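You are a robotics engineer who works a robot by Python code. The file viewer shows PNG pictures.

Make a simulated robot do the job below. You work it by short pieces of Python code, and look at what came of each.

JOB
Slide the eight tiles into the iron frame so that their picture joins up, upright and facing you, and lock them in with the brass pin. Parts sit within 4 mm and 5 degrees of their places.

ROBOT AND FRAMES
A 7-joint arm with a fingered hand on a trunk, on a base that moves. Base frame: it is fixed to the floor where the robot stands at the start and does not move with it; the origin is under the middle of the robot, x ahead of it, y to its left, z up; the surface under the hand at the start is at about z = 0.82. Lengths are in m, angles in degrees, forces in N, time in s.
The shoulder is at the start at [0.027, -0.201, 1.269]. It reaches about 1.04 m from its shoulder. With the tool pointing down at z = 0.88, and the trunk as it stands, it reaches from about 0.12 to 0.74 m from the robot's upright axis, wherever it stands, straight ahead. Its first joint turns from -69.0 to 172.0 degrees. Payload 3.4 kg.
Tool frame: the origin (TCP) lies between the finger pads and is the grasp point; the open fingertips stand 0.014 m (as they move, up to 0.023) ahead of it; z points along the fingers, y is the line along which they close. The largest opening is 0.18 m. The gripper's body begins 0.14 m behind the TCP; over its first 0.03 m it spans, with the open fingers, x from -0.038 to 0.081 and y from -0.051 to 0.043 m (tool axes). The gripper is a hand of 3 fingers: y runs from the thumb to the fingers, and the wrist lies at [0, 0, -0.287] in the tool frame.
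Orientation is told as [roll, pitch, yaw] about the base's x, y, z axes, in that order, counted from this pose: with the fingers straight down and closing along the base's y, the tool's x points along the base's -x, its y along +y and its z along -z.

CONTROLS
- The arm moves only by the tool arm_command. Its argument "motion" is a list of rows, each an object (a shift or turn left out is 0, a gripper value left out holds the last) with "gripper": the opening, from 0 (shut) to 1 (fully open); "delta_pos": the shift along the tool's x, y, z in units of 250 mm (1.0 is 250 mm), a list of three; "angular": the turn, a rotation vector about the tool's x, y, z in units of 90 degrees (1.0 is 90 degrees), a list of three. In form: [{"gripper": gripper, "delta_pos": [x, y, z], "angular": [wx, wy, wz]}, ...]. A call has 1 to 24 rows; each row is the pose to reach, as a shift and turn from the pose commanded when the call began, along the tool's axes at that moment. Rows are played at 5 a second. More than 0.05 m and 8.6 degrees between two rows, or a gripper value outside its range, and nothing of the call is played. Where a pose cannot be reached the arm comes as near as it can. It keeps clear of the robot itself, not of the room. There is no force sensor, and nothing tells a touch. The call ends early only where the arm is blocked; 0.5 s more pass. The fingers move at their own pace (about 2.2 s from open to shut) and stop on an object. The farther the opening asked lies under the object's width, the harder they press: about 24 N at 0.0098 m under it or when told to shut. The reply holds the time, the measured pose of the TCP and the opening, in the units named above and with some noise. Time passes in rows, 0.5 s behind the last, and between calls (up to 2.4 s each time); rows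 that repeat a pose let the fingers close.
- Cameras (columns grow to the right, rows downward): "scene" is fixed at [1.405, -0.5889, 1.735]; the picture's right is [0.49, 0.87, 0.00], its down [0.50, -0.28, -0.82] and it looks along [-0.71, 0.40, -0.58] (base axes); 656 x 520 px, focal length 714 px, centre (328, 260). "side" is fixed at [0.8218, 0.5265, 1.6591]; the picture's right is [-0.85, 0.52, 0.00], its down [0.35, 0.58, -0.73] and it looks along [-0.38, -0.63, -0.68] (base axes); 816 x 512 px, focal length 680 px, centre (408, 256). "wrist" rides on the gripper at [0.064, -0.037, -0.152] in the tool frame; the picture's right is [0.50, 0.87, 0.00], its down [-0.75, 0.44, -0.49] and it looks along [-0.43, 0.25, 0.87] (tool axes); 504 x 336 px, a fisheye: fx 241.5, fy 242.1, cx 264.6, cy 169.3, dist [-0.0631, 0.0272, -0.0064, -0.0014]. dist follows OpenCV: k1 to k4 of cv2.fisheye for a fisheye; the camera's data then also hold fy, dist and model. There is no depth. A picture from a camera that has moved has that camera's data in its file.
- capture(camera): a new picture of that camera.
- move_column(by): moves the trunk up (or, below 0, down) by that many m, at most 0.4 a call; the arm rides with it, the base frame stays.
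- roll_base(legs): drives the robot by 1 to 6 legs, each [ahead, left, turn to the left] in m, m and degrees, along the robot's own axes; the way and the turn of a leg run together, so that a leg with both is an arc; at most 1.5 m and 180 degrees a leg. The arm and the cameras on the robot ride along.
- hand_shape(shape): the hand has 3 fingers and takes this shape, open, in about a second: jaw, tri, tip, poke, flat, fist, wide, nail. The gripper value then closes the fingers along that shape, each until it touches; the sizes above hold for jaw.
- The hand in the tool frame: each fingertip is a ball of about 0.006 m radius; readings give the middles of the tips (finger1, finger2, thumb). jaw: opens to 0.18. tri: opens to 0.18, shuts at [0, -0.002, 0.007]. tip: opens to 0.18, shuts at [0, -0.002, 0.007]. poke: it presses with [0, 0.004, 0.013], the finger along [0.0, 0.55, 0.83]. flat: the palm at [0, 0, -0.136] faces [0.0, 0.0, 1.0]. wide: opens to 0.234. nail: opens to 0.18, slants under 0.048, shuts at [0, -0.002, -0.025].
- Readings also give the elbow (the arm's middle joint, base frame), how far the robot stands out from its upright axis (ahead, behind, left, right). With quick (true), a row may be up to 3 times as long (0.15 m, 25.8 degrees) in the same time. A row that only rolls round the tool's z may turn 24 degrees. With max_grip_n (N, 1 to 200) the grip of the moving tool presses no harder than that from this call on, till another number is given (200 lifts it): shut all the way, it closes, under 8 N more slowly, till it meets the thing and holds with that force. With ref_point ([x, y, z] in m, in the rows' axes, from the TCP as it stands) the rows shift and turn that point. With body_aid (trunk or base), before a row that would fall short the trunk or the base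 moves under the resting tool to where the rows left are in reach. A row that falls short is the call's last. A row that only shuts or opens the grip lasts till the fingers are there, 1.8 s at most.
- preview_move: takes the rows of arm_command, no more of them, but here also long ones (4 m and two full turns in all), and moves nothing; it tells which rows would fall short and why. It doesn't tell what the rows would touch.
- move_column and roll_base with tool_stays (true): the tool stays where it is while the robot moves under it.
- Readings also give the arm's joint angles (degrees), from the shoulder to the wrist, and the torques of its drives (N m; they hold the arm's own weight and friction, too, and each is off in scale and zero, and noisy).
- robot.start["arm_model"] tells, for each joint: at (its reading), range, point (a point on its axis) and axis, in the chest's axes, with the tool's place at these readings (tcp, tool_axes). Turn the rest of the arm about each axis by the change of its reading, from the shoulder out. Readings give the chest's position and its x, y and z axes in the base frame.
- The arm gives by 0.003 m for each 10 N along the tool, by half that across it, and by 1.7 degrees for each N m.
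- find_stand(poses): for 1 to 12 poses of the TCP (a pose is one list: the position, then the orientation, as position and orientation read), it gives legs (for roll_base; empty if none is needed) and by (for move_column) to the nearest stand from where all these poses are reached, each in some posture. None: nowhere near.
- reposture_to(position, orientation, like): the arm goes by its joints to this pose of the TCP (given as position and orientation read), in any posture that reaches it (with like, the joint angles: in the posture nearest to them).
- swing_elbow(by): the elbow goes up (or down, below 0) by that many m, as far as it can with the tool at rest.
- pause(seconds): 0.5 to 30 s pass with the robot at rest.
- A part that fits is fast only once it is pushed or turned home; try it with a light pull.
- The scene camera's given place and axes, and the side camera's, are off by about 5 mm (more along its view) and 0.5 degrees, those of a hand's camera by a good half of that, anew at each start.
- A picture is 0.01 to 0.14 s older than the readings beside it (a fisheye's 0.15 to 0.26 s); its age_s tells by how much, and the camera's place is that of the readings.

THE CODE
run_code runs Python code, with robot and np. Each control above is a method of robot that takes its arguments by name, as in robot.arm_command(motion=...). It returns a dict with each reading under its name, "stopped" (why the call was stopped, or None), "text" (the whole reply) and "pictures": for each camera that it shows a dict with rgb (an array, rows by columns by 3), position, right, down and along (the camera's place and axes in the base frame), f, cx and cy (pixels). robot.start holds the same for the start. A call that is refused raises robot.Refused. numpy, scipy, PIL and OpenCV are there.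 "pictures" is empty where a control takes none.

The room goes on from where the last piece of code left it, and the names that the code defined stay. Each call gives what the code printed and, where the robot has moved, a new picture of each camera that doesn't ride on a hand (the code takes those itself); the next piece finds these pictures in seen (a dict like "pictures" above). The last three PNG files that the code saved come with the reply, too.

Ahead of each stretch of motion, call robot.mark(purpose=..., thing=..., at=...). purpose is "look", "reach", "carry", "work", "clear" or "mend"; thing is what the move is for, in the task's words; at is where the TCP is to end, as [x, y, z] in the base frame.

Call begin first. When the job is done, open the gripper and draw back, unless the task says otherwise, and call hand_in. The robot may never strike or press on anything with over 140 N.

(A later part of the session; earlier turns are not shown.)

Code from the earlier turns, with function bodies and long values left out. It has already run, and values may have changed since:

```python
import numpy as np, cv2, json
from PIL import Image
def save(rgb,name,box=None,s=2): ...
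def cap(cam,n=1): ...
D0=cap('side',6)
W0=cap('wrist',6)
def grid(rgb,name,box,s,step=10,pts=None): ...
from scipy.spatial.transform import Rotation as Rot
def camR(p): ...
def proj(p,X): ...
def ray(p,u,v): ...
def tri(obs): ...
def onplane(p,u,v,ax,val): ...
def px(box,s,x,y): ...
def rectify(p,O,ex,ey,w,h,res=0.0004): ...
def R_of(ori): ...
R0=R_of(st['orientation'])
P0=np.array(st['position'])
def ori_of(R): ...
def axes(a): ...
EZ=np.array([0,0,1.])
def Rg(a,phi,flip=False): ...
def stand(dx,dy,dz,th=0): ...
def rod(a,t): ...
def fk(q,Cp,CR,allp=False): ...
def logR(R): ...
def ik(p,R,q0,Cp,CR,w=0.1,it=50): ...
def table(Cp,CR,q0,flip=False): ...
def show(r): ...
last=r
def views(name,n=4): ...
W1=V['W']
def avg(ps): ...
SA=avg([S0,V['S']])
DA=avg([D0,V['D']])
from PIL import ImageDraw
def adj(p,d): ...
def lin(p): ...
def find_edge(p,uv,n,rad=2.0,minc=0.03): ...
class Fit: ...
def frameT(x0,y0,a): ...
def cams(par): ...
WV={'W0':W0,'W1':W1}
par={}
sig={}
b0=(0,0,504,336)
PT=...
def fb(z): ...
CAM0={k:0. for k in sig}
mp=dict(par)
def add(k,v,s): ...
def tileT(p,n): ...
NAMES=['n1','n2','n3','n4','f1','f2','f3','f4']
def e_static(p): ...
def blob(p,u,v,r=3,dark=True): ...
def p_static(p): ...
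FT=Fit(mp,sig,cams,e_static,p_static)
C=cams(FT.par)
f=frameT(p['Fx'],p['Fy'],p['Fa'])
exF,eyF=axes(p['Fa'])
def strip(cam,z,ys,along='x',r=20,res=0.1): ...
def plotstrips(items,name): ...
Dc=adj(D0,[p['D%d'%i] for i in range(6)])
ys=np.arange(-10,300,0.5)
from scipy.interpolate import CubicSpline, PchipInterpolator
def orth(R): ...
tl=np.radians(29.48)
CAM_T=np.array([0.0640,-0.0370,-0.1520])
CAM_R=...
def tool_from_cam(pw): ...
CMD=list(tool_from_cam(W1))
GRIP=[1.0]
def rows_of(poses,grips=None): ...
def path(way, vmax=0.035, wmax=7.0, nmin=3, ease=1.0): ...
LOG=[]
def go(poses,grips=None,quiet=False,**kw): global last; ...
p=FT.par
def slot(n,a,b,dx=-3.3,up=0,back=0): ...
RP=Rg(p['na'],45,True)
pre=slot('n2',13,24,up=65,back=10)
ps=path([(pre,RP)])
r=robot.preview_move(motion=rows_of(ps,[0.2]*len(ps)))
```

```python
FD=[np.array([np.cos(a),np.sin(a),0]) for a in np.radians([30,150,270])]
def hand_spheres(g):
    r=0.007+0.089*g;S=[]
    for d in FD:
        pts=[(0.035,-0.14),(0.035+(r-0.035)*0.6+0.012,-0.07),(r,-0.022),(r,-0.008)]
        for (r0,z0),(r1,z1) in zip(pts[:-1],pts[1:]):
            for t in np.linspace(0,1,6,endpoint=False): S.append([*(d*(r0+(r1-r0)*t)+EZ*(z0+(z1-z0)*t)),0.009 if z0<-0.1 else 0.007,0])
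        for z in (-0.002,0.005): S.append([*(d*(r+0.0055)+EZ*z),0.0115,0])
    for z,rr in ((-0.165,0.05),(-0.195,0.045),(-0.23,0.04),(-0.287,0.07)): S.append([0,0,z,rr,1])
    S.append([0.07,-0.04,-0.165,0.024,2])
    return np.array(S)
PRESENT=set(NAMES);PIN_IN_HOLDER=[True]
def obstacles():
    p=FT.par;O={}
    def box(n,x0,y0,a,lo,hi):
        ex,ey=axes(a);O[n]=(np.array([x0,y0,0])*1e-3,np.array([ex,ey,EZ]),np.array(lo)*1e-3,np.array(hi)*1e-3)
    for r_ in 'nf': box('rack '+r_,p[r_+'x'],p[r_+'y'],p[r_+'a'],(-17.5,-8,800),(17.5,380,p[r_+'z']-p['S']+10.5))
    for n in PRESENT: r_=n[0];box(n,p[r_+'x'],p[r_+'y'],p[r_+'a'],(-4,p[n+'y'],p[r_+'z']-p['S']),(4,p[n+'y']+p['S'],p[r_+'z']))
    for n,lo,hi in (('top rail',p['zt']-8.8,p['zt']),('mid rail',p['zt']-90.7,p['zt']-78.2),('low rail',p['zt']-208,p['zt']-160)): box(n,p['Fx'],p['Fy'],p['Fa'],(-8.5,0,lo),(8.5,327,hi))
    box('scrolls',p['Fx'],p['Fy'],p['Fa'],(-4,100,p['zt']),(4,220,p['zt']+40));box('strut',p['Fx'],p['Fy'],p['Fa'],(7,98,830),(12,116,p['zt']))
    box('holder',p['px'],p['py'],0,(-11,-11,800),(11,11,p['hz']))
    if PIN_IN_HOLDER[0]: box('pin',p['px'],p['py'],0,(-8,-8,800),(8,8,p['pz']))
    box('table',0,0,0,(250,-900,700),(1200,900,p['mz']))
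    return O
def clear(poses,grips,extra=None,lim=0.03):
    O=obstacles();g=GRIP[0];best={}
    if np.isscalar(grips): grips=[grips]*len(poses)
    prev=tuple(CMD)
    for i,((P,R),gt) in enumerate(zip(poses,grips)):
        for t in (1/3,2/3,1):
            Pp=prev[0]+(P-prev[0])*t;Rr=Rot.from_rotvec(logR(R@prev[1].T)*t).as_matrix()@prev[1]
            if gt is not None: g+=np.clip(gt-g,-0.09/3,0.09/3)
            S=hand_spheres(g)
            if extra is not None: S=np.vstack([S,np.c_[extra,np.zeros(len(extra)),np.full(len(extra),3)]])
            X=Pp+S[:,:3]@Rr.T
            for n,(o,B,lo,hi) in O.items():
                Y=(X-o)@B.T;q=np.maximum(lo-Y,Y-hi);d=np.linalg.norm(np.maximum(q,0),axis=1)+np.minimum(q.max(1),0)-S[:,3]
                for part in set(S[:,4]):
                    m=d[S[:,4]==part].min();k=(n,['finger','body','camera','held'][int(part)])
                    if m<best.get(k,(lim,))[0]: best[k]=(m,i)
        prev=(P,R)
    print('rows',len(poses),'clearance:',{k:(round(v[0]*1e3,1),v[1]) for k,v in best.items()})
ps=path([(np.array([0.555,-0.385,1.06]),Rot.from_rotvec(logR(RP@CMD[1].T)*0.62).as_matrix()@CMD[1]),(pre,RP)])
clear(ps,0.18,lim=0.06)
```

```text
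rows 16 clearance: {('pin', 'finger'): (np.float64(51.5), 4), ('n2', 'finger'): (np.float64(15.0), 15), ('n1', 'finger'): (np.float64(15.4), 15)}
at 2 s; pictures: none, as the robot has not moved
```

```python
robot.mark(purpose='reach',thing='tile A (top row, first)',at=[float(x) for x in slot('n2',13,24)])
go(ps,0.18)
```

```text
{'stopped': None, 't': 6.3, 'position': [0.5933, -0.3426, 0.9531], 'orientation': [0.3, -44.9, 80.6], 'finger_gap': 0.0331, 'fingertips': [[0.0189, 0.0115, 0.0069], [-0.0194, 0.011, 0.0073], [0.0007, -0.0239, 0.0069]], 'joint angles': [-61.4, 116.5, 28.6, 96.0, -19.8, 43.6, -10.6], 'joint torques': [17.86, 6.82, 7.49, -1.09, 0.59, 0.28, 0.04], 'elbow': [0.2615, -0.6593, 1.3273], 'robot x, y, heading': [0.0591, -0.1195, -0.4], 'chest position': [0.0671, -0.129, 1.2656]}
  off cmd mm [-2.4481  2.3674 -0.2942] deg [-0.0643  0.2257  0.073 ]
at 6 s; pictures: scene, side
```

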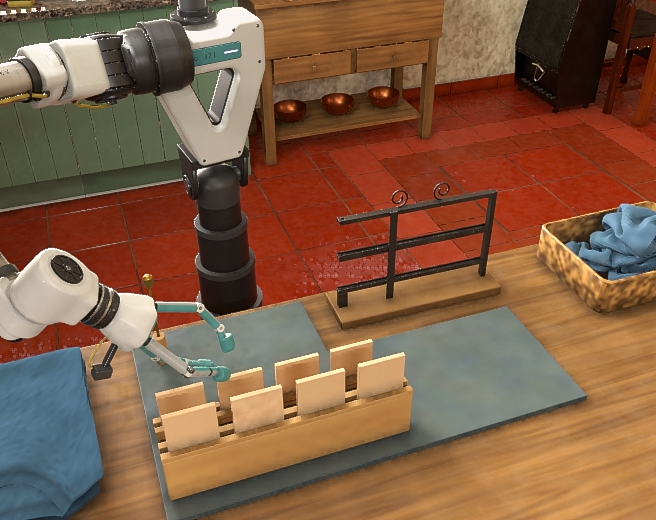

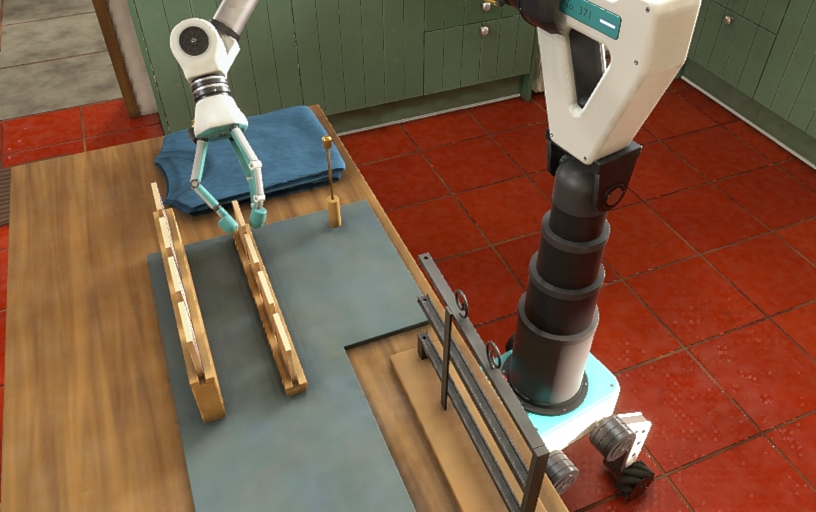

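```python
V=views('pre n2',5)
a,b=tool_from_cam(V['W']);print(a,(a-CMD[0])*1e3,np.degrees(logR(b@CMD[1].T)))
grid(V['W']['rgb'],'w0.png',(0,0,504,336),2.8,20)
tips=a+V['tips']@b.T
C=cams(FT.par)
grid(V['S']['rgb'],'s0.png',(100,220,320,440),5,10,pts=proj(C['S'],tips))
grid(V['D']['rgb'],'d0.png',(160,60,340,280),5,10,pts=proj(C['D'],tips))
```

```text
[ 0.5933 -0.3416  0.9549] [-2.4823  3.3737  1.5375] [0.0113 0.124  0.0226]
at 6 s; pictures: w0.png, s0.png, d0.png
```

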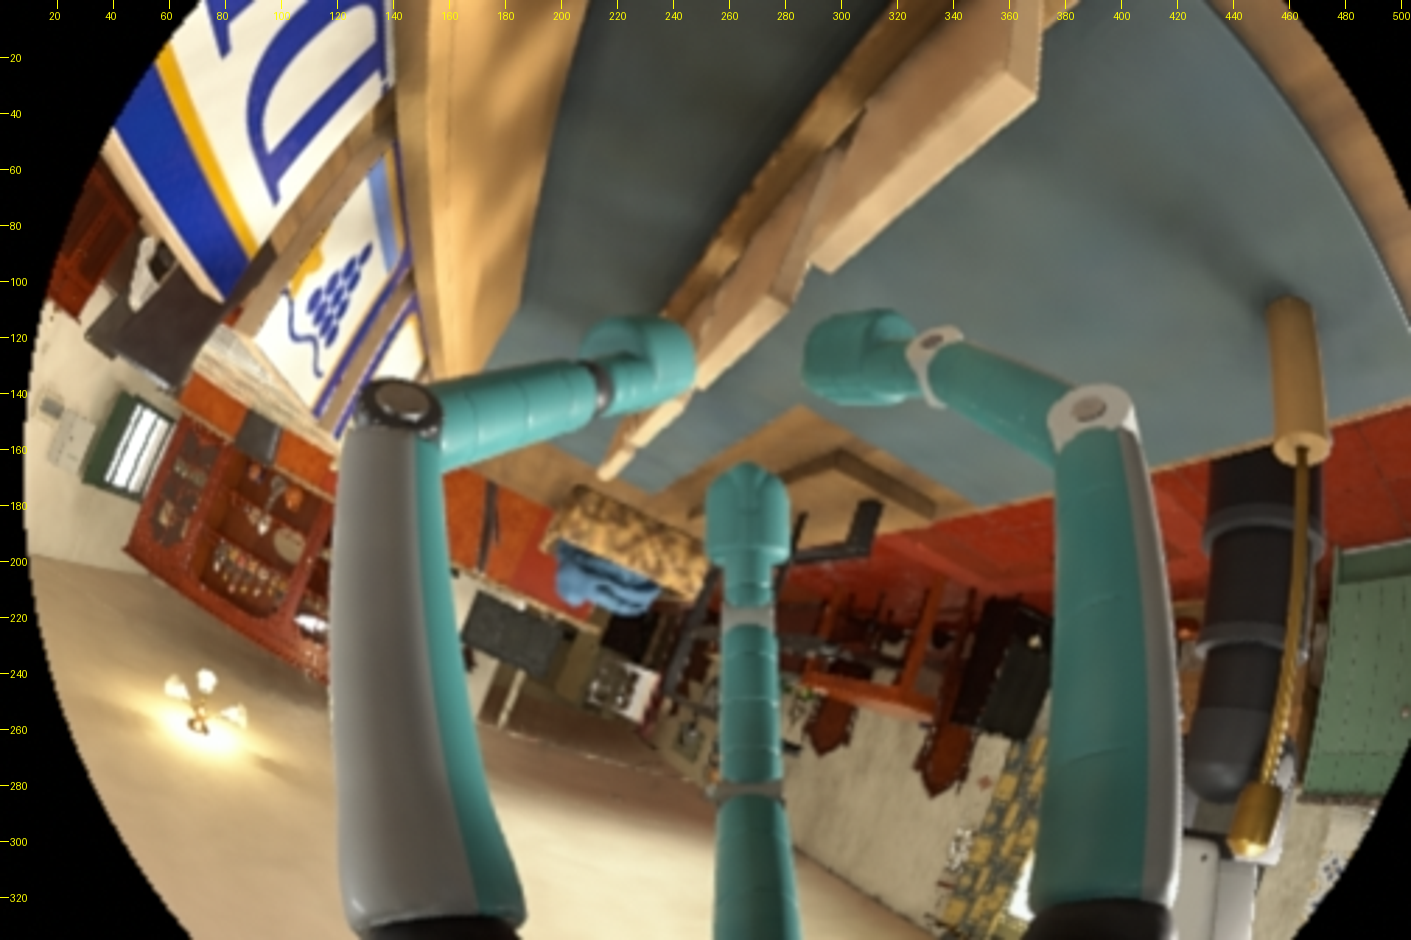

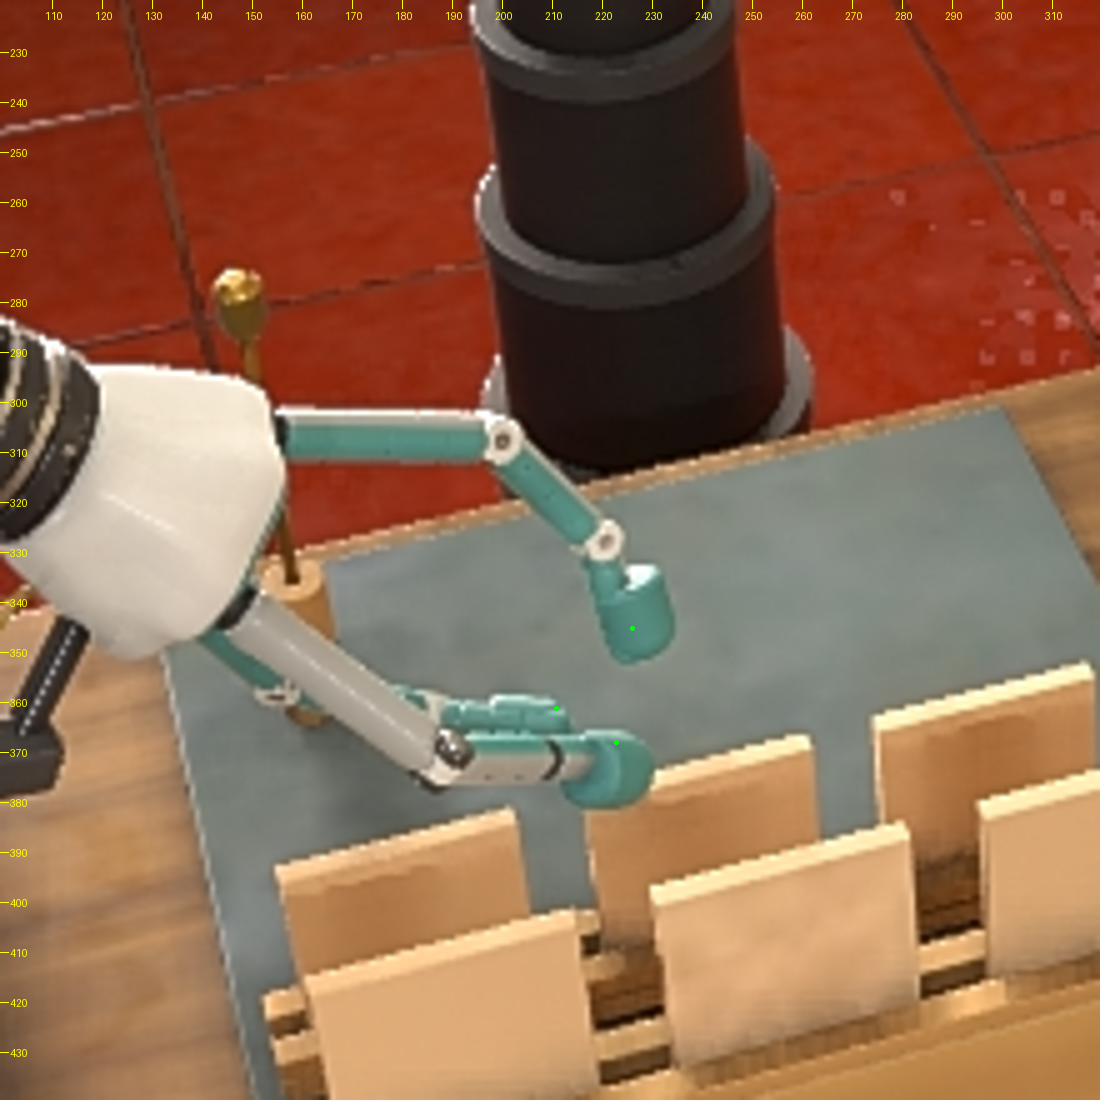

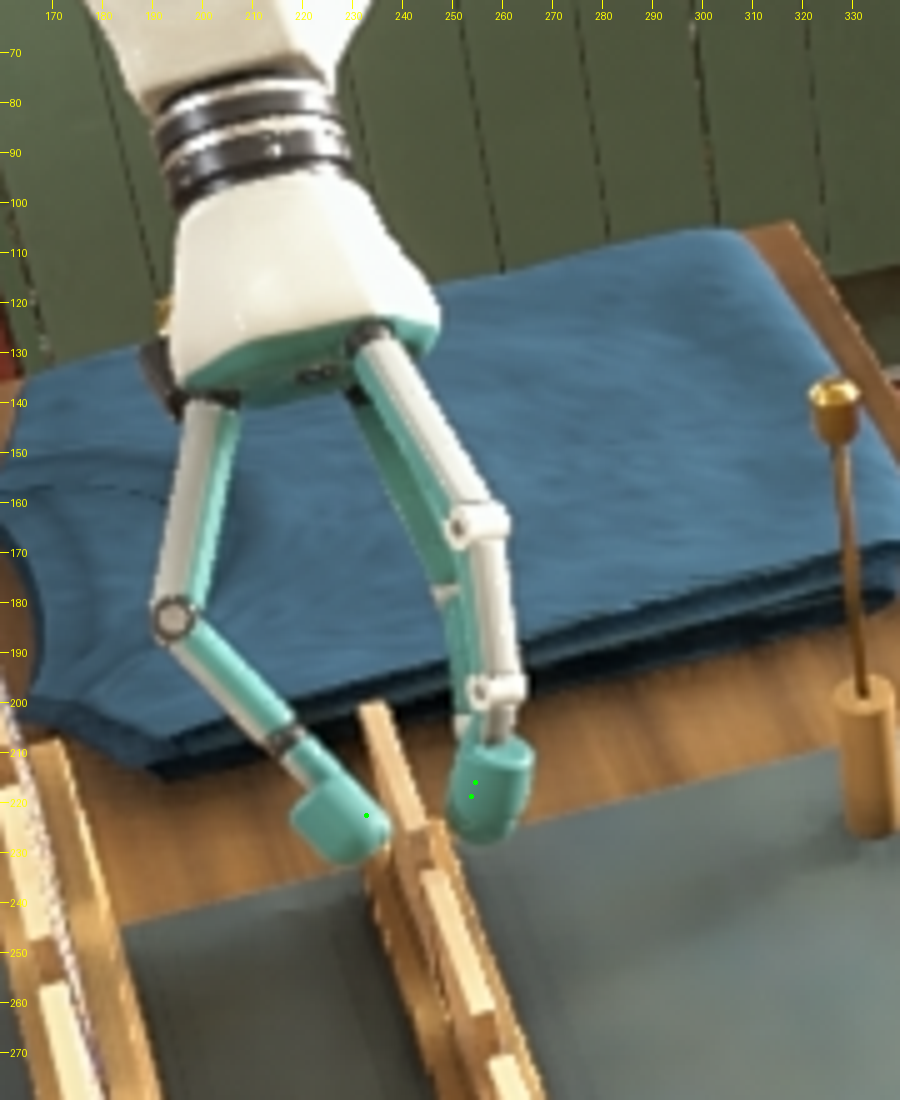

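```python
W2=V['W'];lin(W2);WV['W2']=W2
def e_static2(p):
    E=[e for e in e_static(p)]
    # drop side-camera lip silhouettes that lock on inner edges
    f=frameT(p['Fx'],p['Fy'],p['Fa'])
    E=[e for e in E if not(e[0]=='D' and abs(e[1][2]-e[2][2])<1e-9 and (abs(e[1][2]*1e3-p['zmh'])<1e-6 or abs(e[1][2]*1e3-p['zbh'])<1e-6))]
    t=tileT(p,'n1');E+=[('W2',t(-1,0,1),t(-1,1,1),.05,.9),('W2',t(1,0,1),t(1,1,1),.05,.9),('W2',t(-1,0,1),t(1,0,1),.25,.75),('W2',t(1,0,1),t(1,0,0),.05,.3),('W2',t(-1,0,1),t(-1,0,0),.05,.3),('W2',t(-1,1,1),t(1,1,1),.3,.7)]
    t=tileT(p,'n2');E+=[('W2',t(-1,0,1),t(-1,1,1),.08,.85),('W2',t(1,0,1),t(1,1,1),.08,.7),('W2',t(-1,0,1),t(-1,0,0),.03,.2)]
    t=tileT(p,'n4');E+=[('W2',t(-1,0,1),t(-1,1,1),.15,.85),('W2',t(1,0,1),t(1,1,1),.15,.85)]
    t=tileT(p,'f1');E+=[('W2',t(-1,1,1),t(-1,1,0),.2,.7)]
    m=lambda k:np.array([p[k+'x'],p[k+'y'],p['mz']])*1e-3
    E+=[('W2',m('m1'),m('m3'),.1,.55)]
    return E
FT.edgef=e_static2
FT.measure(3);FT.draw('W2','w0.png',(40,0,500,320),3)
```

```text
at 6 s; pictures: w0.png
```

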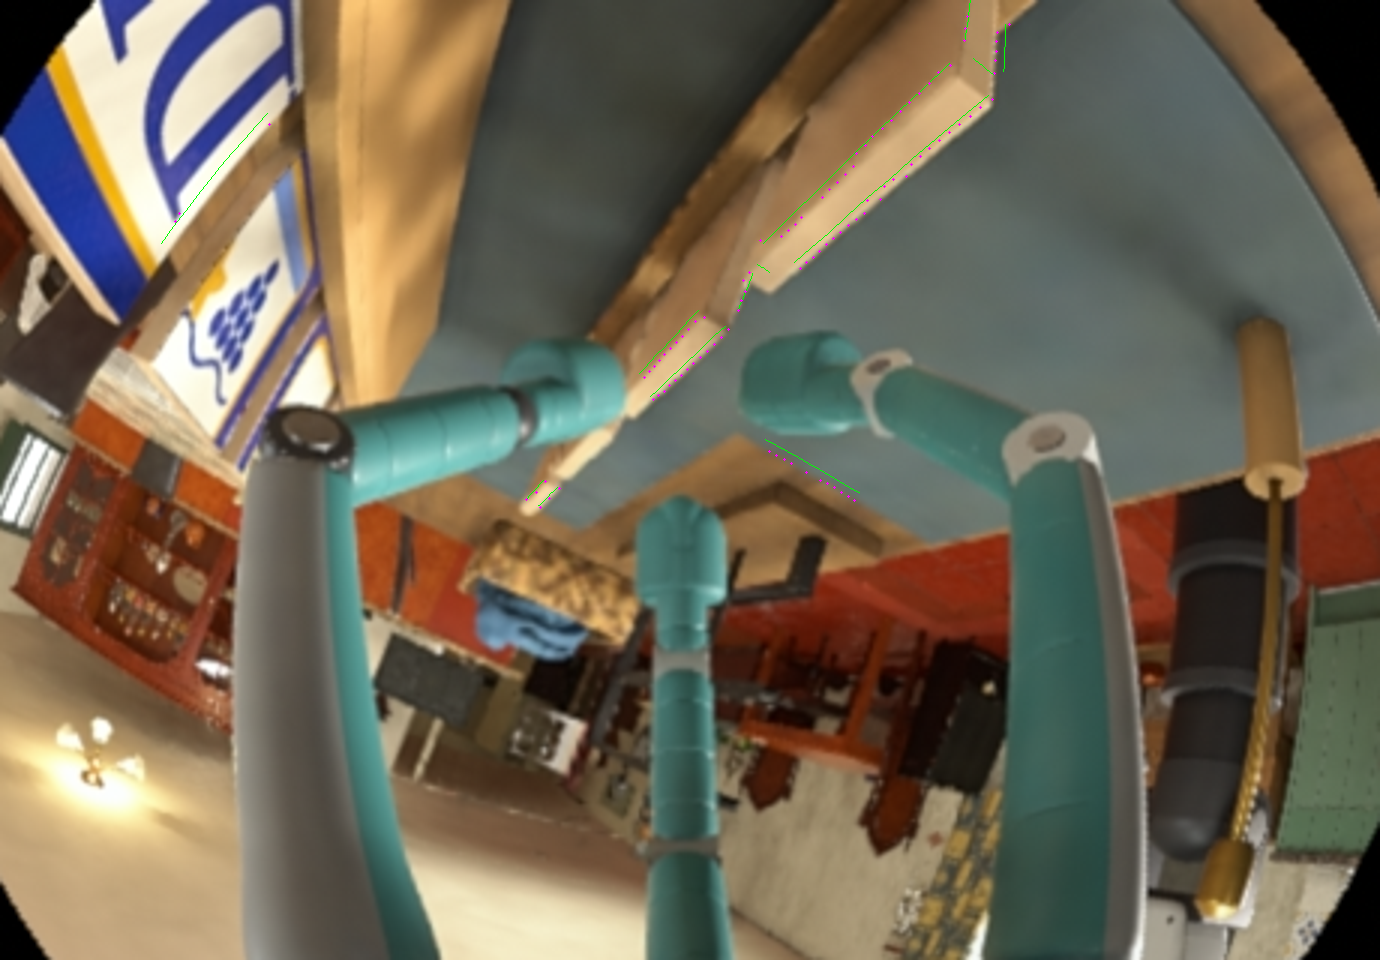

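```python
def cams(par):
    g=lambda n:[par.get(n+str(i),0.) for i in range(6)]
    C={'S':adj(SA,g('S')),'D':adj(DA,g('D'))}
    for k,p in WV.items(): C[k]=adj(p,np.array(g('H'))+np.array(g(k+'_')))
    return C
FT.camf=cams
def addview(k,sp=0.5,sr=0.05):
    for i in range(6): FT.par[k+'_%d'%i]=0.;FT.par0[k+'_%d'%i]=0.;FT.sig[k+'_%d'%i]=sp if i<3 else sr
for k in WV: addview(k)
bq=(40,0,500,320)
def p_static2(p):
    o=p_static(p);t=tileT(p,'n1');t2=tileT(p,'n2');m=lambda k:np.array([p[k+'x'],p[k+'y'],p['mz']])*1e-3
    for X,u in ((t(-1,0,1),(991,101)),(t(1,0,1),(958,72)),(t(-1,1,1),(771,292)),(t2(-1,0,1),(725,329)),(t2(1,0,1),(708,314)),(np.array([p['px'],p['py'],p['hz']])*1e-3,(1276,479)),(m('m1'),(741,435)),(m('m3'),(935,541))):
        o.append(('W2',X,np.array(px(bq,3,*u)),0.6))
    return o
FT.ptf=p_static2
FT.edgef=lambda p:[e for e in e_static2(p) if e[0]!='W2'];FT.run((1.2,))
FT.edgef=e_static2;FT.run((1.5,1.0));FT.report()
FT.draw('W2','w0.png',bq,3)
C=cams(FT.par)
bS=(100,220,320,440);bD=(160,60,340,280)
SV=adj(V['S'],[FT.par['S%d'%i] for i in range(6)]);DV=adj(V['D'],[FT.par['D%d'%i] for i in range(6)])
Pt,Rt=tool_from_cam(W2)
for n,o in {'thumb knuckle':[(SV,*px(bS,5,445,755)),(DV,*px(bD,5,180,620)),(C['W2'],*px(b0,2.8,385,430))],
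 'thumb joint':[(SV,*px(bS,5,553,758)),(DV,*px(bD,5,285,741)),(C['W2'],*px(b0,2.8,600,385))],
 'thumb pad':[(SV,*px(bS,5,610,770)),(DV,*px(bD,5,340,820)),(C['W2'],*px(b0,2.8,640,360))],
 'f2 knuckle':[(SV,*px(bS,5,497,432)),(DV,*px(bD,5,480,523)),(C['W2'],*px(b0,2.8,748,790))],
 'f2 joint':[(SV,*px(bS,5,602,538)),(DV,*px(bD,5,497,689)),(C['W2'],*px(b0,2.8,747,616))],
 'f2 pad':[(SV,*px(bS,5,637,613)),(DV,*px(bD,5,492,790)),(C['W2'],*px(b0,2.8,746,515))]}.items():
    X,r_=tri(o);print(n,Rt.T@(X-Pt)*1e3,r_)
```

```text
S0=-1.55(1.87) S1=4.61(1.44) S2=-3.26(3.20) S3=-0.05(0.06) S4=0.05(0.09) S5=-0.44(0.07) D0=3.66(1.89) D1=3.05(1.47) D2=-2.19(2.68) D3=-0.07(0.04) D4=-0.27(0.09) D5=-0.36(0.07) H0=1.22(1.06) H1=-1.95(0.98) H2=-1.52(1.37) H3=0.23(0.06) H4=-0.55(0.08) H5=-0.06(0.10) S=75.29(0.20) T=7.97(0.06) nx=579.54(0.87) ny=-443.17(0.95) na=9.39(0.12) nz=914.49(1.47) fx=698.94(0.99) fy=-462.94(1.02) fa=9.43(0.14) fz=987.97(1.45) n1y=-0.00(0.01) n1x=-0.19(0.26) n2y=97.80(0.29) n2x=-0.11(0.22) n3y=195.77(0.50) n3x=0.10(0.22) n4y=293.75(0.72) n4x=0.20(0.27) f1y=-0.00(0.01) f1x=-0.05(0.30) f2y=98.00(0.28) f2x=0.01(0.23) f3y=195.66(0.49) f3x=-0.03(0.23) f4y=293.48(0.72) f4x=0.08(0.30) Fx=446.10(0.87) Fy=-33.86(1.07) Fa=10.61(0.11) hw=7.40(0.07) zt=1039.03(1.45) ztl=1030.51(1.46) zmh=959.61(1.49) zml=949.02(1.49) zbh=878.12(1.54) zbl=871.42(1.54) L2=325.72(0.83) hy=8.39(0.38) zmf=958.04(1.53) zbf=875.56(1.60) zB=830.02(5.00) px=414.11(0.90) py=-387.53(0.96) pz=1017.48(1.67) hz=886.57(1.60) mz=826.38(1.54) m1x=542.03(0.83) m1y=-112.19(0.98) m2x=326.45(1.02) m2y=-423.44(1.02) m3x=382.67(0.94) m3y=-86.39(1.09) m4x=863.29(1.58) m4y=222.81(1.68) m5x=745.38(1.11) m5y=-493.26(1.14) m6x=605.43(1.29) m6y=265.82(1.70) W0_0=-0.45(0.40) W0_1=0.07(0.40) W0_2=-0.23(0.38) W0_3=0.05(0.04) W0_4=0.00(0.04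) W0_5=-0.03(0.04) W1_0=0.38(0.42) W1_1=0.03(0.40) W1_2=0.17(0.37) W1_3=-0.01(0.04) W1_4=0.01(0.04) W1_5=0.00(0.04) W2_0=0.13(0.46) W2_1=-0.18(0.46) W2_2=0.04(0.44) W2_3=-0.02(0.04) W2_4=-0.04(0.04) W2_5=0.02(0.05) cost 191.0
thumb knuckle [  4.0654 -61.5374 -69.2041] [array([-0.8,  0.9]), array([-0.9,  0.8]), array([3. , 5.9])]
thumb joint [  4.7959 -37.0998 -21.9372] [array([-1.4,  0.5]), array([1.3, 1.2]), array([-3.9,  2.3])]
thumb pad [  4.6811 -28.8065   5.5362] [array([-0.4,  0.5]), array([0. , 0.4]), array([-0.1,  1.6])]
f2 knuckle [-50.4914  34.3794 -66.1582] [array([0., 1.]), array([0.1, 1.7]), array([0.7, 5.4])]
f2 joint [-38.0292  26.768  -16.6596] [array([-0.6,  0.4]), array([0.1, 1.1]), array([-0.3,  2.4])]
f2 pad [-23.5771  18.8993   9.9864] [array([0.5, 1. ]), array([ 0.3, -0.6]), array([0.3, 0.9])]
at 6 s; pictures: w0.png
```

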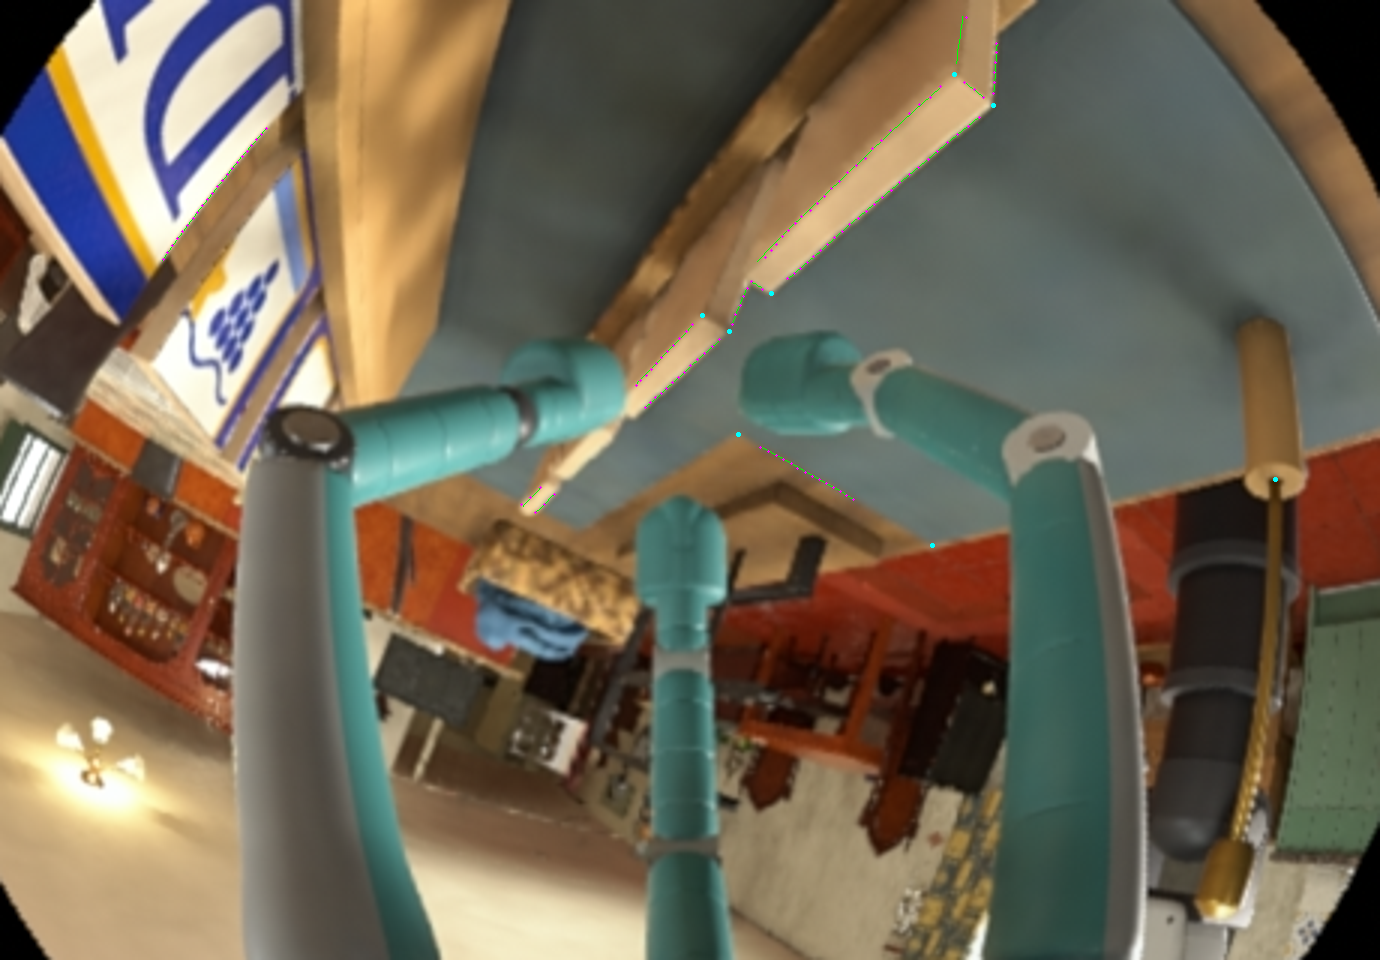

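```python
PADS=[(0,'W0',{2:px(b0,2.8,401,245),0:px(b0,2.8,1098,250),1:px(b0,2.8,746,690)}),
(0,'S',{2:px((90,70),5,165,880),0:px((90,70),5,513,646),1:px((90,70),5,709,885)}),
(0,'D',{1:px((280,0),6,164,918),0:px((280,0),6,771,715)}),
(2,'S',{2:px(bS,5,610,770),1:px(bS,5,637,613)}),(2,'D',{2:px(bD,5,340,820),1:px(bD,5,492,790)}),
(2,'W2',{2:px(b0,2.8,639,358),0:px(b0,2.8,862,356),1:px(b0,2.8,747,515)})]
TP=[tool_from_cam(w) for w in (W0,W1,W2)]
for k,v in (('pr0',5.5),('pz0',2),('pr2',5),('pz2',5)): FT.par[k]=v;FT.par0[k]=v;FT.sig[k]=4
def p_static3(p):
    o=p_static2(p)
    for vi,c,d in PADS:
        P,R=TP[vi];rr=(96.1 if vi==0 else 22.8)+p['pr%d'%vi]
        for j,u in d.items(): o.append((c,P+R@(FD[j]*rr+EZ*p['pz%d'%vi])*1e-3,np.array(u),0.7 if c[0]=='W' else 0.45))
    return o
FT.ptf=p_static3
print([np.round(x,1) for x in FT.res(FT.par,True)[-16:]])
FT.run((1.0,));FT.report()
print([np.round(x,1) for x in FT.res(FT.par,True)[-16:]])
p=FT.par
d=TP[2][0]-slot('n2',0,0,dx=0);print('TCP rel n2 top trailing corner',np.array([*axes(p['na']),EZ])@d*1e3)
```

```text
[array([-0.7,  1.5]), array([-4.6,  5.9]), array([-6.7,  3.7]), array([-4.2,  4.3]), array([-0.4,  2.8]), array([0.4, 1.4]), array([0.2, 1.9]), array([-2.9,  0.7]), array([-2.7,  1.2]), array([ 1.1, -2.1]), array([-0.9,  1.6]), array([ 0.6, -0.5]), array([-3.6, -2.8]), array([-1.5,  8.6]), array([-12.9,   9.2]), array([-5.8,  2.2])]
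S0=-0.70(1.67) S1=2.00(1.24) S2=-1.60(2.17) S3=-0.05(0.06) S4=0.14(0.08) S5=-0.36(0.06) D0=1.19(1.54) D1=-1.96(0.82) D2=1.05(2.03) D3=-0.08(0.04) D4=-0.15(0.07) D5=-0.28(0.07) H0=-3.17(0.45) H1=3.01(0.50) H2=-3.65(0.76) H3=0.23(0.05) H4=-0.70(0.07) H5=0.06(0.09) S=74.78(0.16) T=7.91(0.06) nx=582.89(0.43) ny=-443.53(0.44) na=9.26(0.11) nz=921.35(0.57) fx=701.43(0.57) fy=-463.00(0.57) fa=9.30(0.13) fz=994.22(0.57) n1y=0.00(0.01) n1x=-0.20(0.26) n2y=97.09(0.24) n2x=-0.10(0.22) n3y=194.42(0.38) n3x=0.11(0.22) n4y=291.77(0.55) n4x=0.19(0.27) f1y=0.00(0.01) f1x=-0.02(0.30) f2y=97.39(0.24) f2x=0.01(0.23) f3y=194.42(0.38) f3x=-0.05(0.23) f4y=291.59(0.54) f4x=0.06(0.30) Fx=449.40(0.51) Fy=-37.24(0.64) Fa=10.48(0.09) hw=7.35(0.06) zt=1044.99(0.61) ztl=1036.55(0.62) zmh=966.13(0.65) zml=955.60(0.64) zbh=885.18(0.70) zbl=878.51(0.70) L2=323.49(0.64) hy=8.30(0.38) zmf=964.46(0.77) zbf=882.55(0.85) zB=830.03(5.00) px=418.60(0.49) py=-388.83(0.46) pz=1023.50(1.07) hz=893.58(0.87) mz=833.78(0.65) m1x=544.81(0.47) m1y=-114.88(0.58) m2x=331.62(0.57) m2y=-424.64(0.46) m3x=386.51(0.59) m3y=-89.58(0.67) m4x=863.09(1.26) m4y=218.70(1.32) m5x=747.77(0.70) m5y=-492.86(0.70) m6x=606.96(1.02) m6y=260.89(1.29) W0_0=-0.54(0.37) W0_1=0.45(0.37) W0_2=-0.29(0.36) W0_3=0.03(0.04) W0_4=-0.01(0.04) W0_5=-0.03(0.04) W1_0=1.11(0.38) W1_1=0.37(0.38) W1_2=0.40(0.36) W1_3=0.00(0.04) W1_4=-0.02(0.04) W1_5=0.00(0.04) W2_0=-0.71(0.37) W2_1=-0.69(0.39) W2_2=-0.16(0.39) W2_3=-0.02(0.04) W2_4=-0.01(0.04) W2_5=0.03(0.05) pr0=4.66(0.37) pz0=-4.14(0.75) pr2=9.51(0.33) pz2=3.44(0.82) cost 235.3
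[array([-0.7,  1.6]), array([-0.6,  1.1]), array([-1.3,  1. ]), array([-0.3,  2.6]), array([-0.1,  0.8]), array([ 0.6, -0.1]), array([-0.1,  0.1]), array([ 0., -0.]), array([0. , 0.7]), array([1.3, 1.2]), array([-0.1,  0.3]), array([0.2, 2.2]), array([ 0.3, -1.5]), array([-0. ,  0.6]), array([-0.8,  1.7]), array([0.3, 2.3])]
TCP rel n2 top trailing corner [-6.1565  5.1875 33.5862]
at 6 s; pictures: none, as the robot has not moved
```

```python
CMD[0]=0.5*(TP[2][0]+np.array(last['position']));CMD[1]=orth(TP[2][1])
RP=Rg(p['na'],45,True)
G1=slot('n2',15,26)
ps=path([(slot('n2',14,26,up=25),RP),(G1,RP)],vmax=0.02)
print(len(ps))
go(ps,0.15)
def look(name,n=4,zoomS=None,zoomD=None):
    V=views(name,n);p=FT.par
    V['Sc']=adj(V['S'],[p['S%d'%i] for i in range(6)]);V['Dc']=adj(V['D'],[p['D%d'%i] for i in range(6)]);V['Wc']=adj(V['W'],[p['H%d'%i] for i in range(6)])
    V['Pt'],V['Rt']=tool_from_cam(V['W']);V['cmd']=(CMD[0].copy(),CMD[1].copy())
    print('cam-tool off cmd',(V['Pt']-CMD[0])*1e3,np.degrees(logR(V['Rt']@CMD[1].T)))
    return V
def shots(V,c=None,r=60,s=8):
    c=V['Pt'] if c is None else c
    tips=V['Pt']+V['tips']@V['Rt'].T
    for k,nm in (('Sc','s0.png'),('Dc','d0.png')):
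        u=proj(V[k],c)[0].astype(int);grid(V[k]['rgb'],nm,(u[0]-r,u[1]-r,u[0]+r,u[1]+r),s,10,pts=proj(V[k],tips))
    grid(V['Wc']['rgb'],'w0.png',(120,20,420,300),4,20,pts=proj(V['Wc'],tips))
```

```text
7
{'stopped': None, 't': 8.2, 'position': [0.5986, -0.3322, 0.8951], 'orientation': [-0.1, -44.9, 80.9], 'finger_gap': 0.0272, 'fingertips': [[0.0167, 0.0097, 0.007], [-0.0172, 0.0103, 0.0075], [-0.0005, -0.0203, 0.0074]], 'joint angles': [-65.5, 124.4, 19.9, 95.9, -0.7, 36.3, -28.9], 'joint torques': [19.32, 4.52, 6.09, -1.21, 0.25, 0.37, 0.06], 'elbow': [0.3051, -0.6362, 1.3336], 'robot x, y, heading': [0.059, -0.1195, -0.4], 'chest position': [0.0691, -0.1286, 1.2702]}
  off cmd mm [ 0.9365  0.1684 -0.2455] deg [-0.11   -0.0539  0.0857]
at 8 s; pictures: scene, side
```

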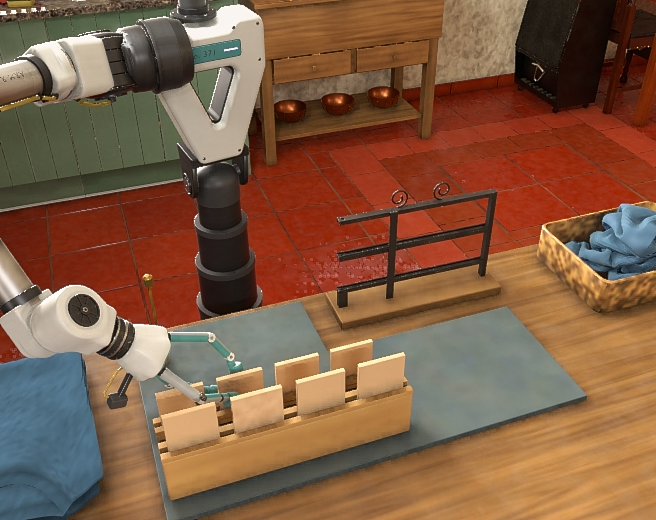

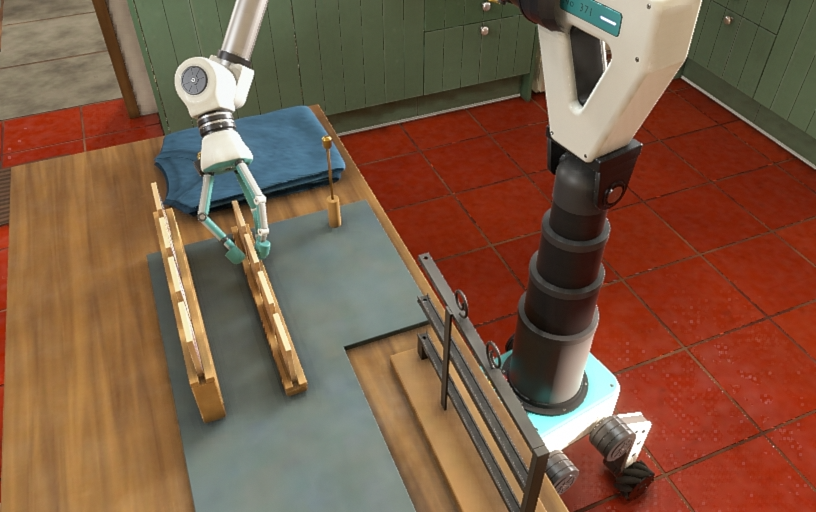

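```python
V=look('at n2');shots(V)
```

```text
cam-tool off cmd [ 0.5785 -0.1367 -0.2004] [-0.1561 -0.0132  0.1544]
at 8 s; pictures: s0.png, d0.png, w0.png
```

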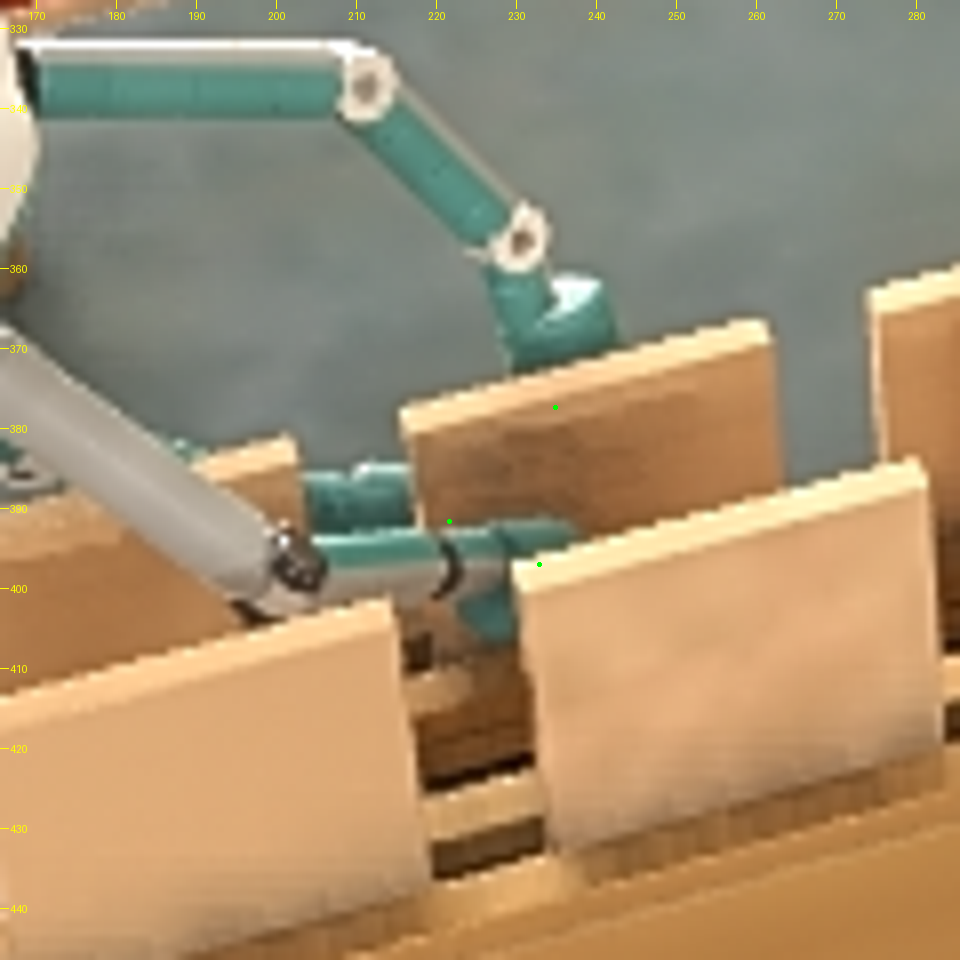

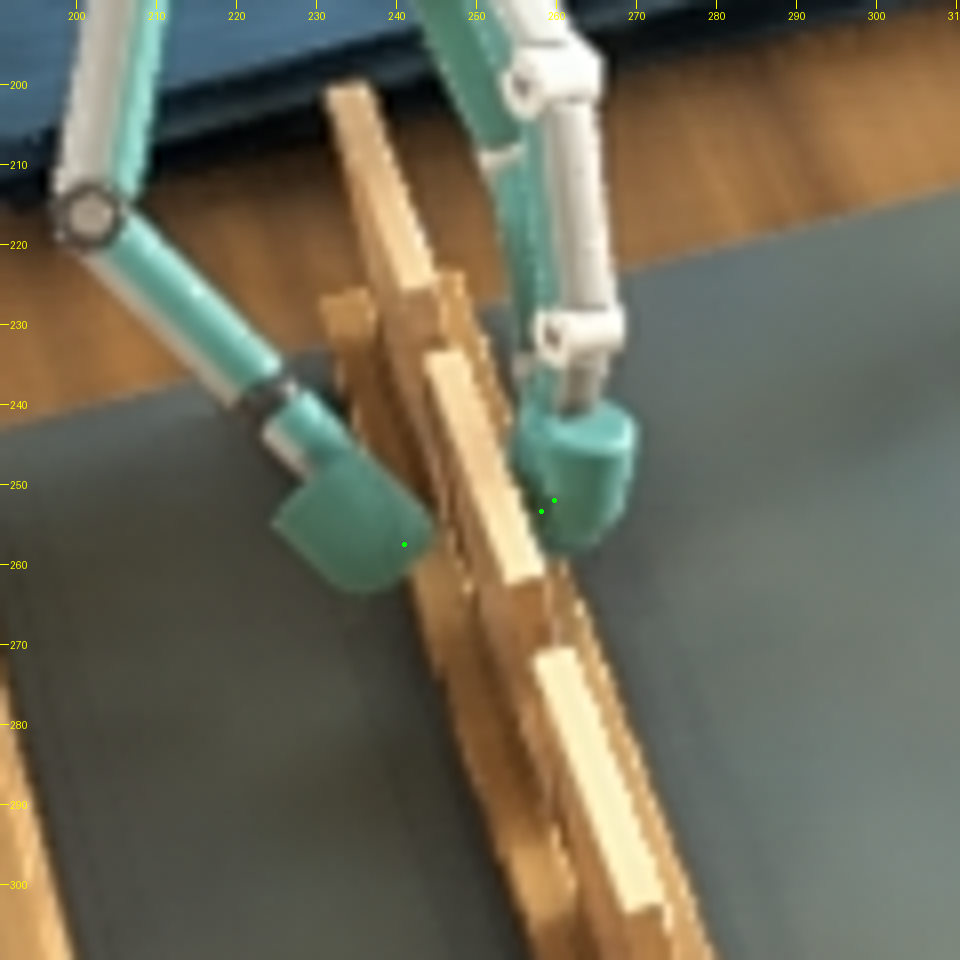

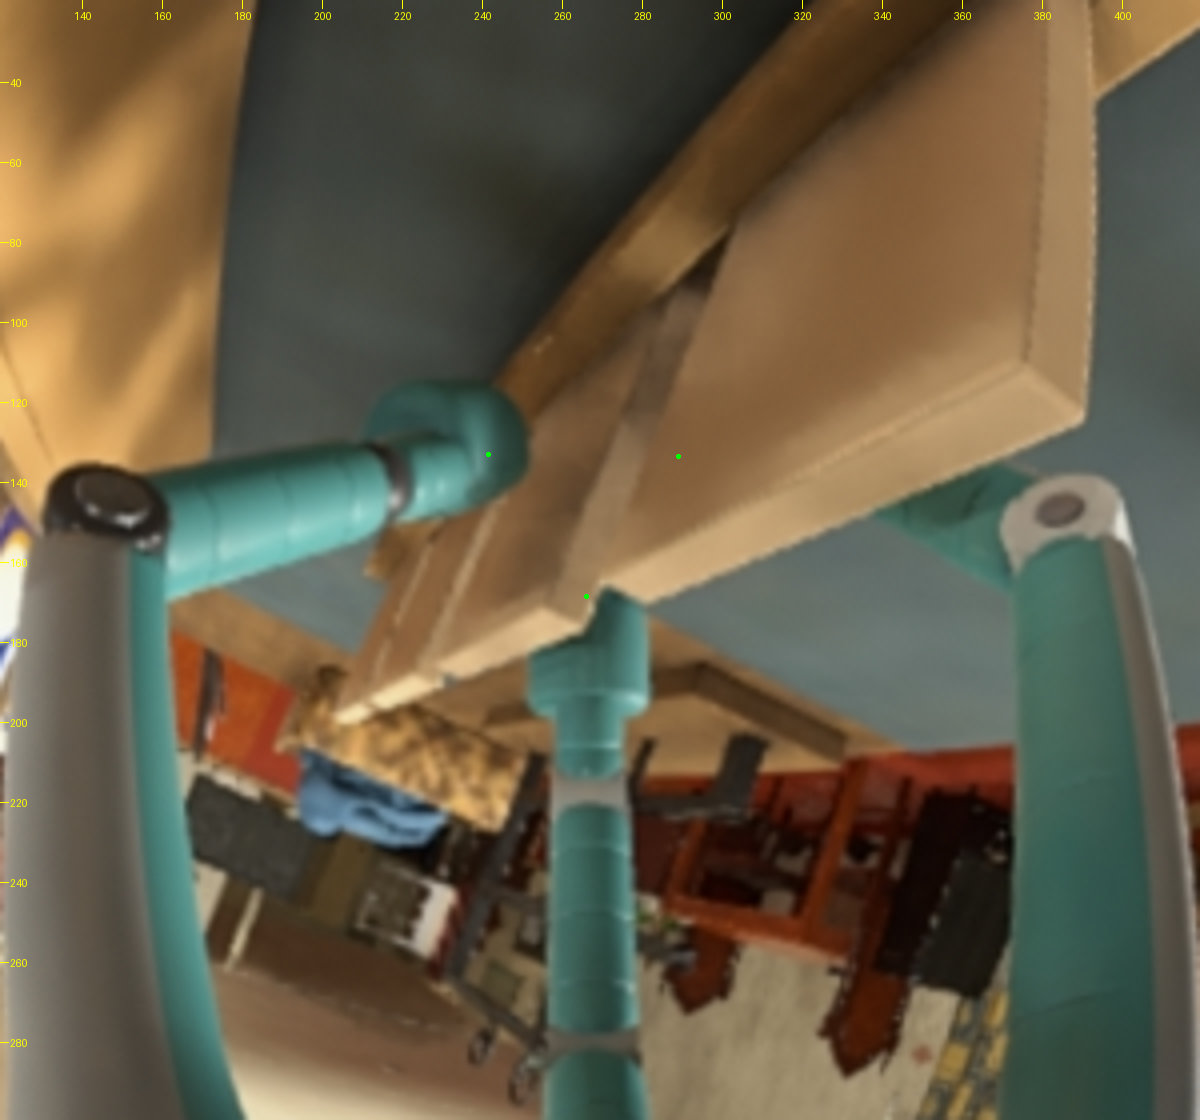

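```python
def fr(x,y,z):
    p=FT.par;return frameT(p['Fx'],p['Fy'],p['Fa'])(x,y,z)
RI=Rg(p['Fa'],45,True)
zb=p['zt']-163.9;zm=p['zt']-82.1;print(zb,zm)
seq=[(slot('n2',15,26,up=60),RP),(fr(-3.3,-90,zm+50),RI),(fr(-3.3,10,zm+50),RI),(fr(-3.3,-90,zm+50),RI),(slot('f1',15,26,up=60),RP),(slot('f1',15,26),RP),(slot('f1',15,26,up=60),RP),(fr(-3.3,-90,zb+50),RI),(fr(-3.3,10,zb+50),RI),(slot('f4',15,26),RP)]
print(robot.preview_move(motion=rows_of(seq))['text'])
def chest(r=None):
    r=r or last;return np.array(r['chest position']),orth(np.array(r['chest axes']).T)
Cp,CR=chest();qn=np.array(last['joint angles'])
def jpath(qA,qB,n=20):
    return [fk(qA+(qB-qA)*t,Cp,CR) for t in np.linspace(0,1,n+1)]
for up in (60,120,180):
    qA,e=ik(slot('n2',15,26,up=up),RP,qn,Cp,CR,w=0.3)
    qB,e2=ik(fr(20,-120,zm+50+up-60),RI,[58,60,-65,128,-91,53,70],Cp,CR,w=0.4)
    print(up,qA.round(),qB.round(),e,e2)
    for P_,R_ in jpath(qA,qB,8): print('   ',P_,ori_of(R_).round())
```

```text
881.0861527681183 962.8861527681182
would fall short: row 9, 10 (row 9: joint 1, 2 at its end (1 is at the shoulder); short by 0.02 m and 0.0 degrees; another posture of the arm reaches the last pose; with body_aid the robot looks for a place from which the rows are in reach)
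fingertips at the last pose, as now bent (base frame): [[0.738, -0.166, 0.951], [0.742, -0.143, 0.975], [0.769, -0.159, 0.963]]
60 [-54. 125.  13.  99.  -0.  40. -25.] [ 55.  67. -61. 127. -83.  53.  59.] 2.219374479357734e-15 1.4116964873713916e-14
    [ 0.5977 -0.3324  0.9553] [ -0. -45.  81.]
    [ 0.5673 -0.3816  0.9804] [  2. -43.  74.]
    [ 0.5333 -0.4036  0.9919] [  5. -43.  67.]
    [ 0.5033 -0.3984  0.9932] [  8. -44.  62.]
    [ 0.4813 -0.3695  0.9903] [ 12. -45.  59.]
    [ 0.4673 -0.3235  0.989 ] [ 13. -46.  59.]
    [ 0.4586 -0.2681  0.9927] [ 12. -47.  63.]
    [ 0.4523 -0.211   1.0014] [  8. -47.  70.]
    [ 0.4472 -0.1589  1.0129] [  0. -45.  80.]
120 [-47. 123.  14.  99.  -8.  44. -15.] [ 65.  68. -62. 128. -77.  57.  63.] 2.257648194042718e-15 5.8039630359112345e-15
    [ 0.5977 -0.3324  1.0153] [ -0. -45.  81.]
    [ 0.5687 -0.3768  1.0368] [  2. -44.  73.]
    [ 0.5382 -0.395   1.0463] [  5. -44.  66.]
    [ 0.5123 -0.3873  1.0476] [  8. -45.  61.]
    [ 0.4934 -0.3577  1.0467] [ 12. -47.  58.]
    [ 0.4802 -0.3126  1.0484] [ 13. -48.  59.]
    [ 0.4694 -0.2594  1.0545] [ 12. -49.  63.]
    [ 0.4585 -0.206   1.0636] [  8. -48.  70.]
    [ 0.4472 -0.1589  1.0729] [  0. -45.  80.]
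180 [-40. 121.  16.  99. -13.  50.  -6.] [ 75.  67. -62. 127. -71.  62.  67.] 2.116294836338452e-15 1.7415017789506173e-15
    [ 0.5977 -0.3324  1.0753] [ -0. -45.  81.]
    [ 0.5705 -0.3758  1.0951] [  2. -44.  73.]
    [ 0.5428 -0.3929  1.1036] [  5. -45.  66.]
    [ 0.52   -0.3844  1.1051] [  9. -47.  60.]
    [ 0.5035 -0.3542  1.1057] [ 12. -49.  57.]
    [ 0.4908 -0.3087  1.1094] [ 14. -50.  58.]
    [ 0.4782 -0.2558  1.1171] [ 13. -50.  62.]
    [ 0.4634 -0.2035  1.1262] [  8. -49.  70.]
    [ 0.4472 -0.1589  1.1329] [ -0. -45.  80.]
at 8 s; pictures: scene, side
```

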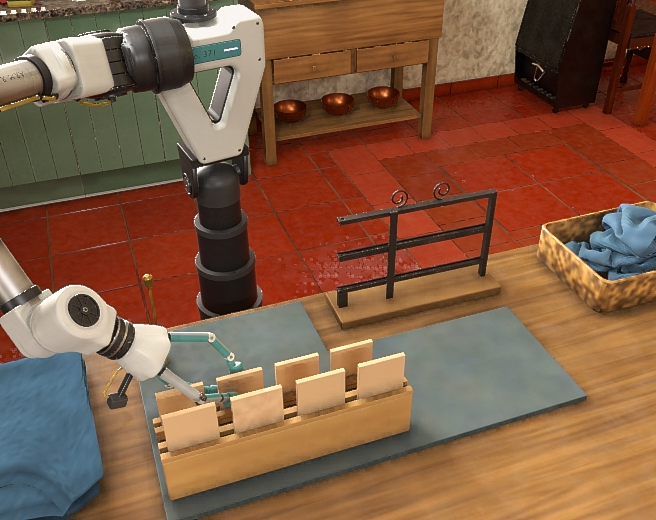

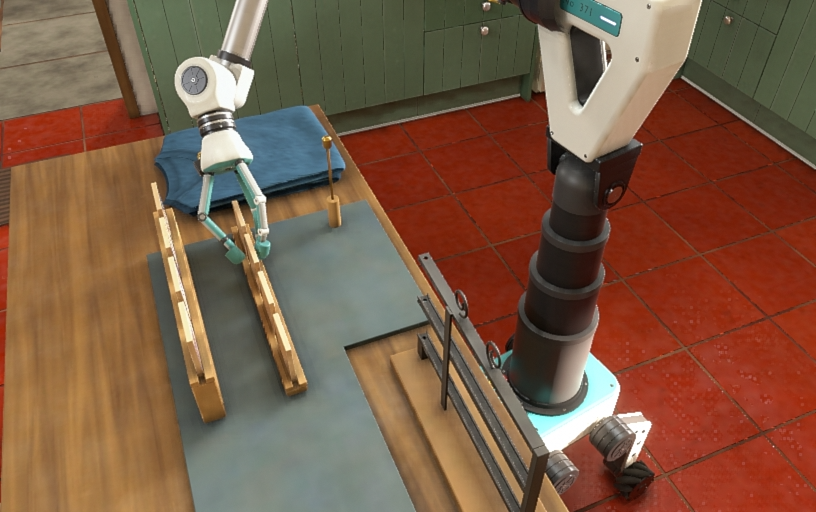

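```python
def grip(g,**kw): return go([tuple(CMD)],[g],**kw)
grip(0.0)
```

```text
{'stopped': None, 't': 9.6, 'position': [0.5986, -0.3323, 0.8954], 'orientation': [-0.1, -44.9, 80.9], 'finger_gap': 0.0075, 'fingertips': [[0.0033, 0.004, 0.0068], [-0.005, 0.0029, 0.0067], [0.0003, -0.0118, 0.0073]], 'joint angles': [-65.4, 124.3, 19.8, 96.0, -0.8, 36.2, -28.8], 'joint torques': [18.73, 5.3, 6.75, -1.59, 0.43, 0.44, -0.03], 'elbow': [0.3019, -0.6344, 1.3312], 'robot x, y, heading': [0.059, -0.1195, -0.4], 'chest position': [0.0691, -0.1286, 1.2701]}
  off cmd mm [0.9365 0.0684 0.0545] deg [-0.11   -0.0539  0.0857]
at 10 s; pictures: scene, side
```

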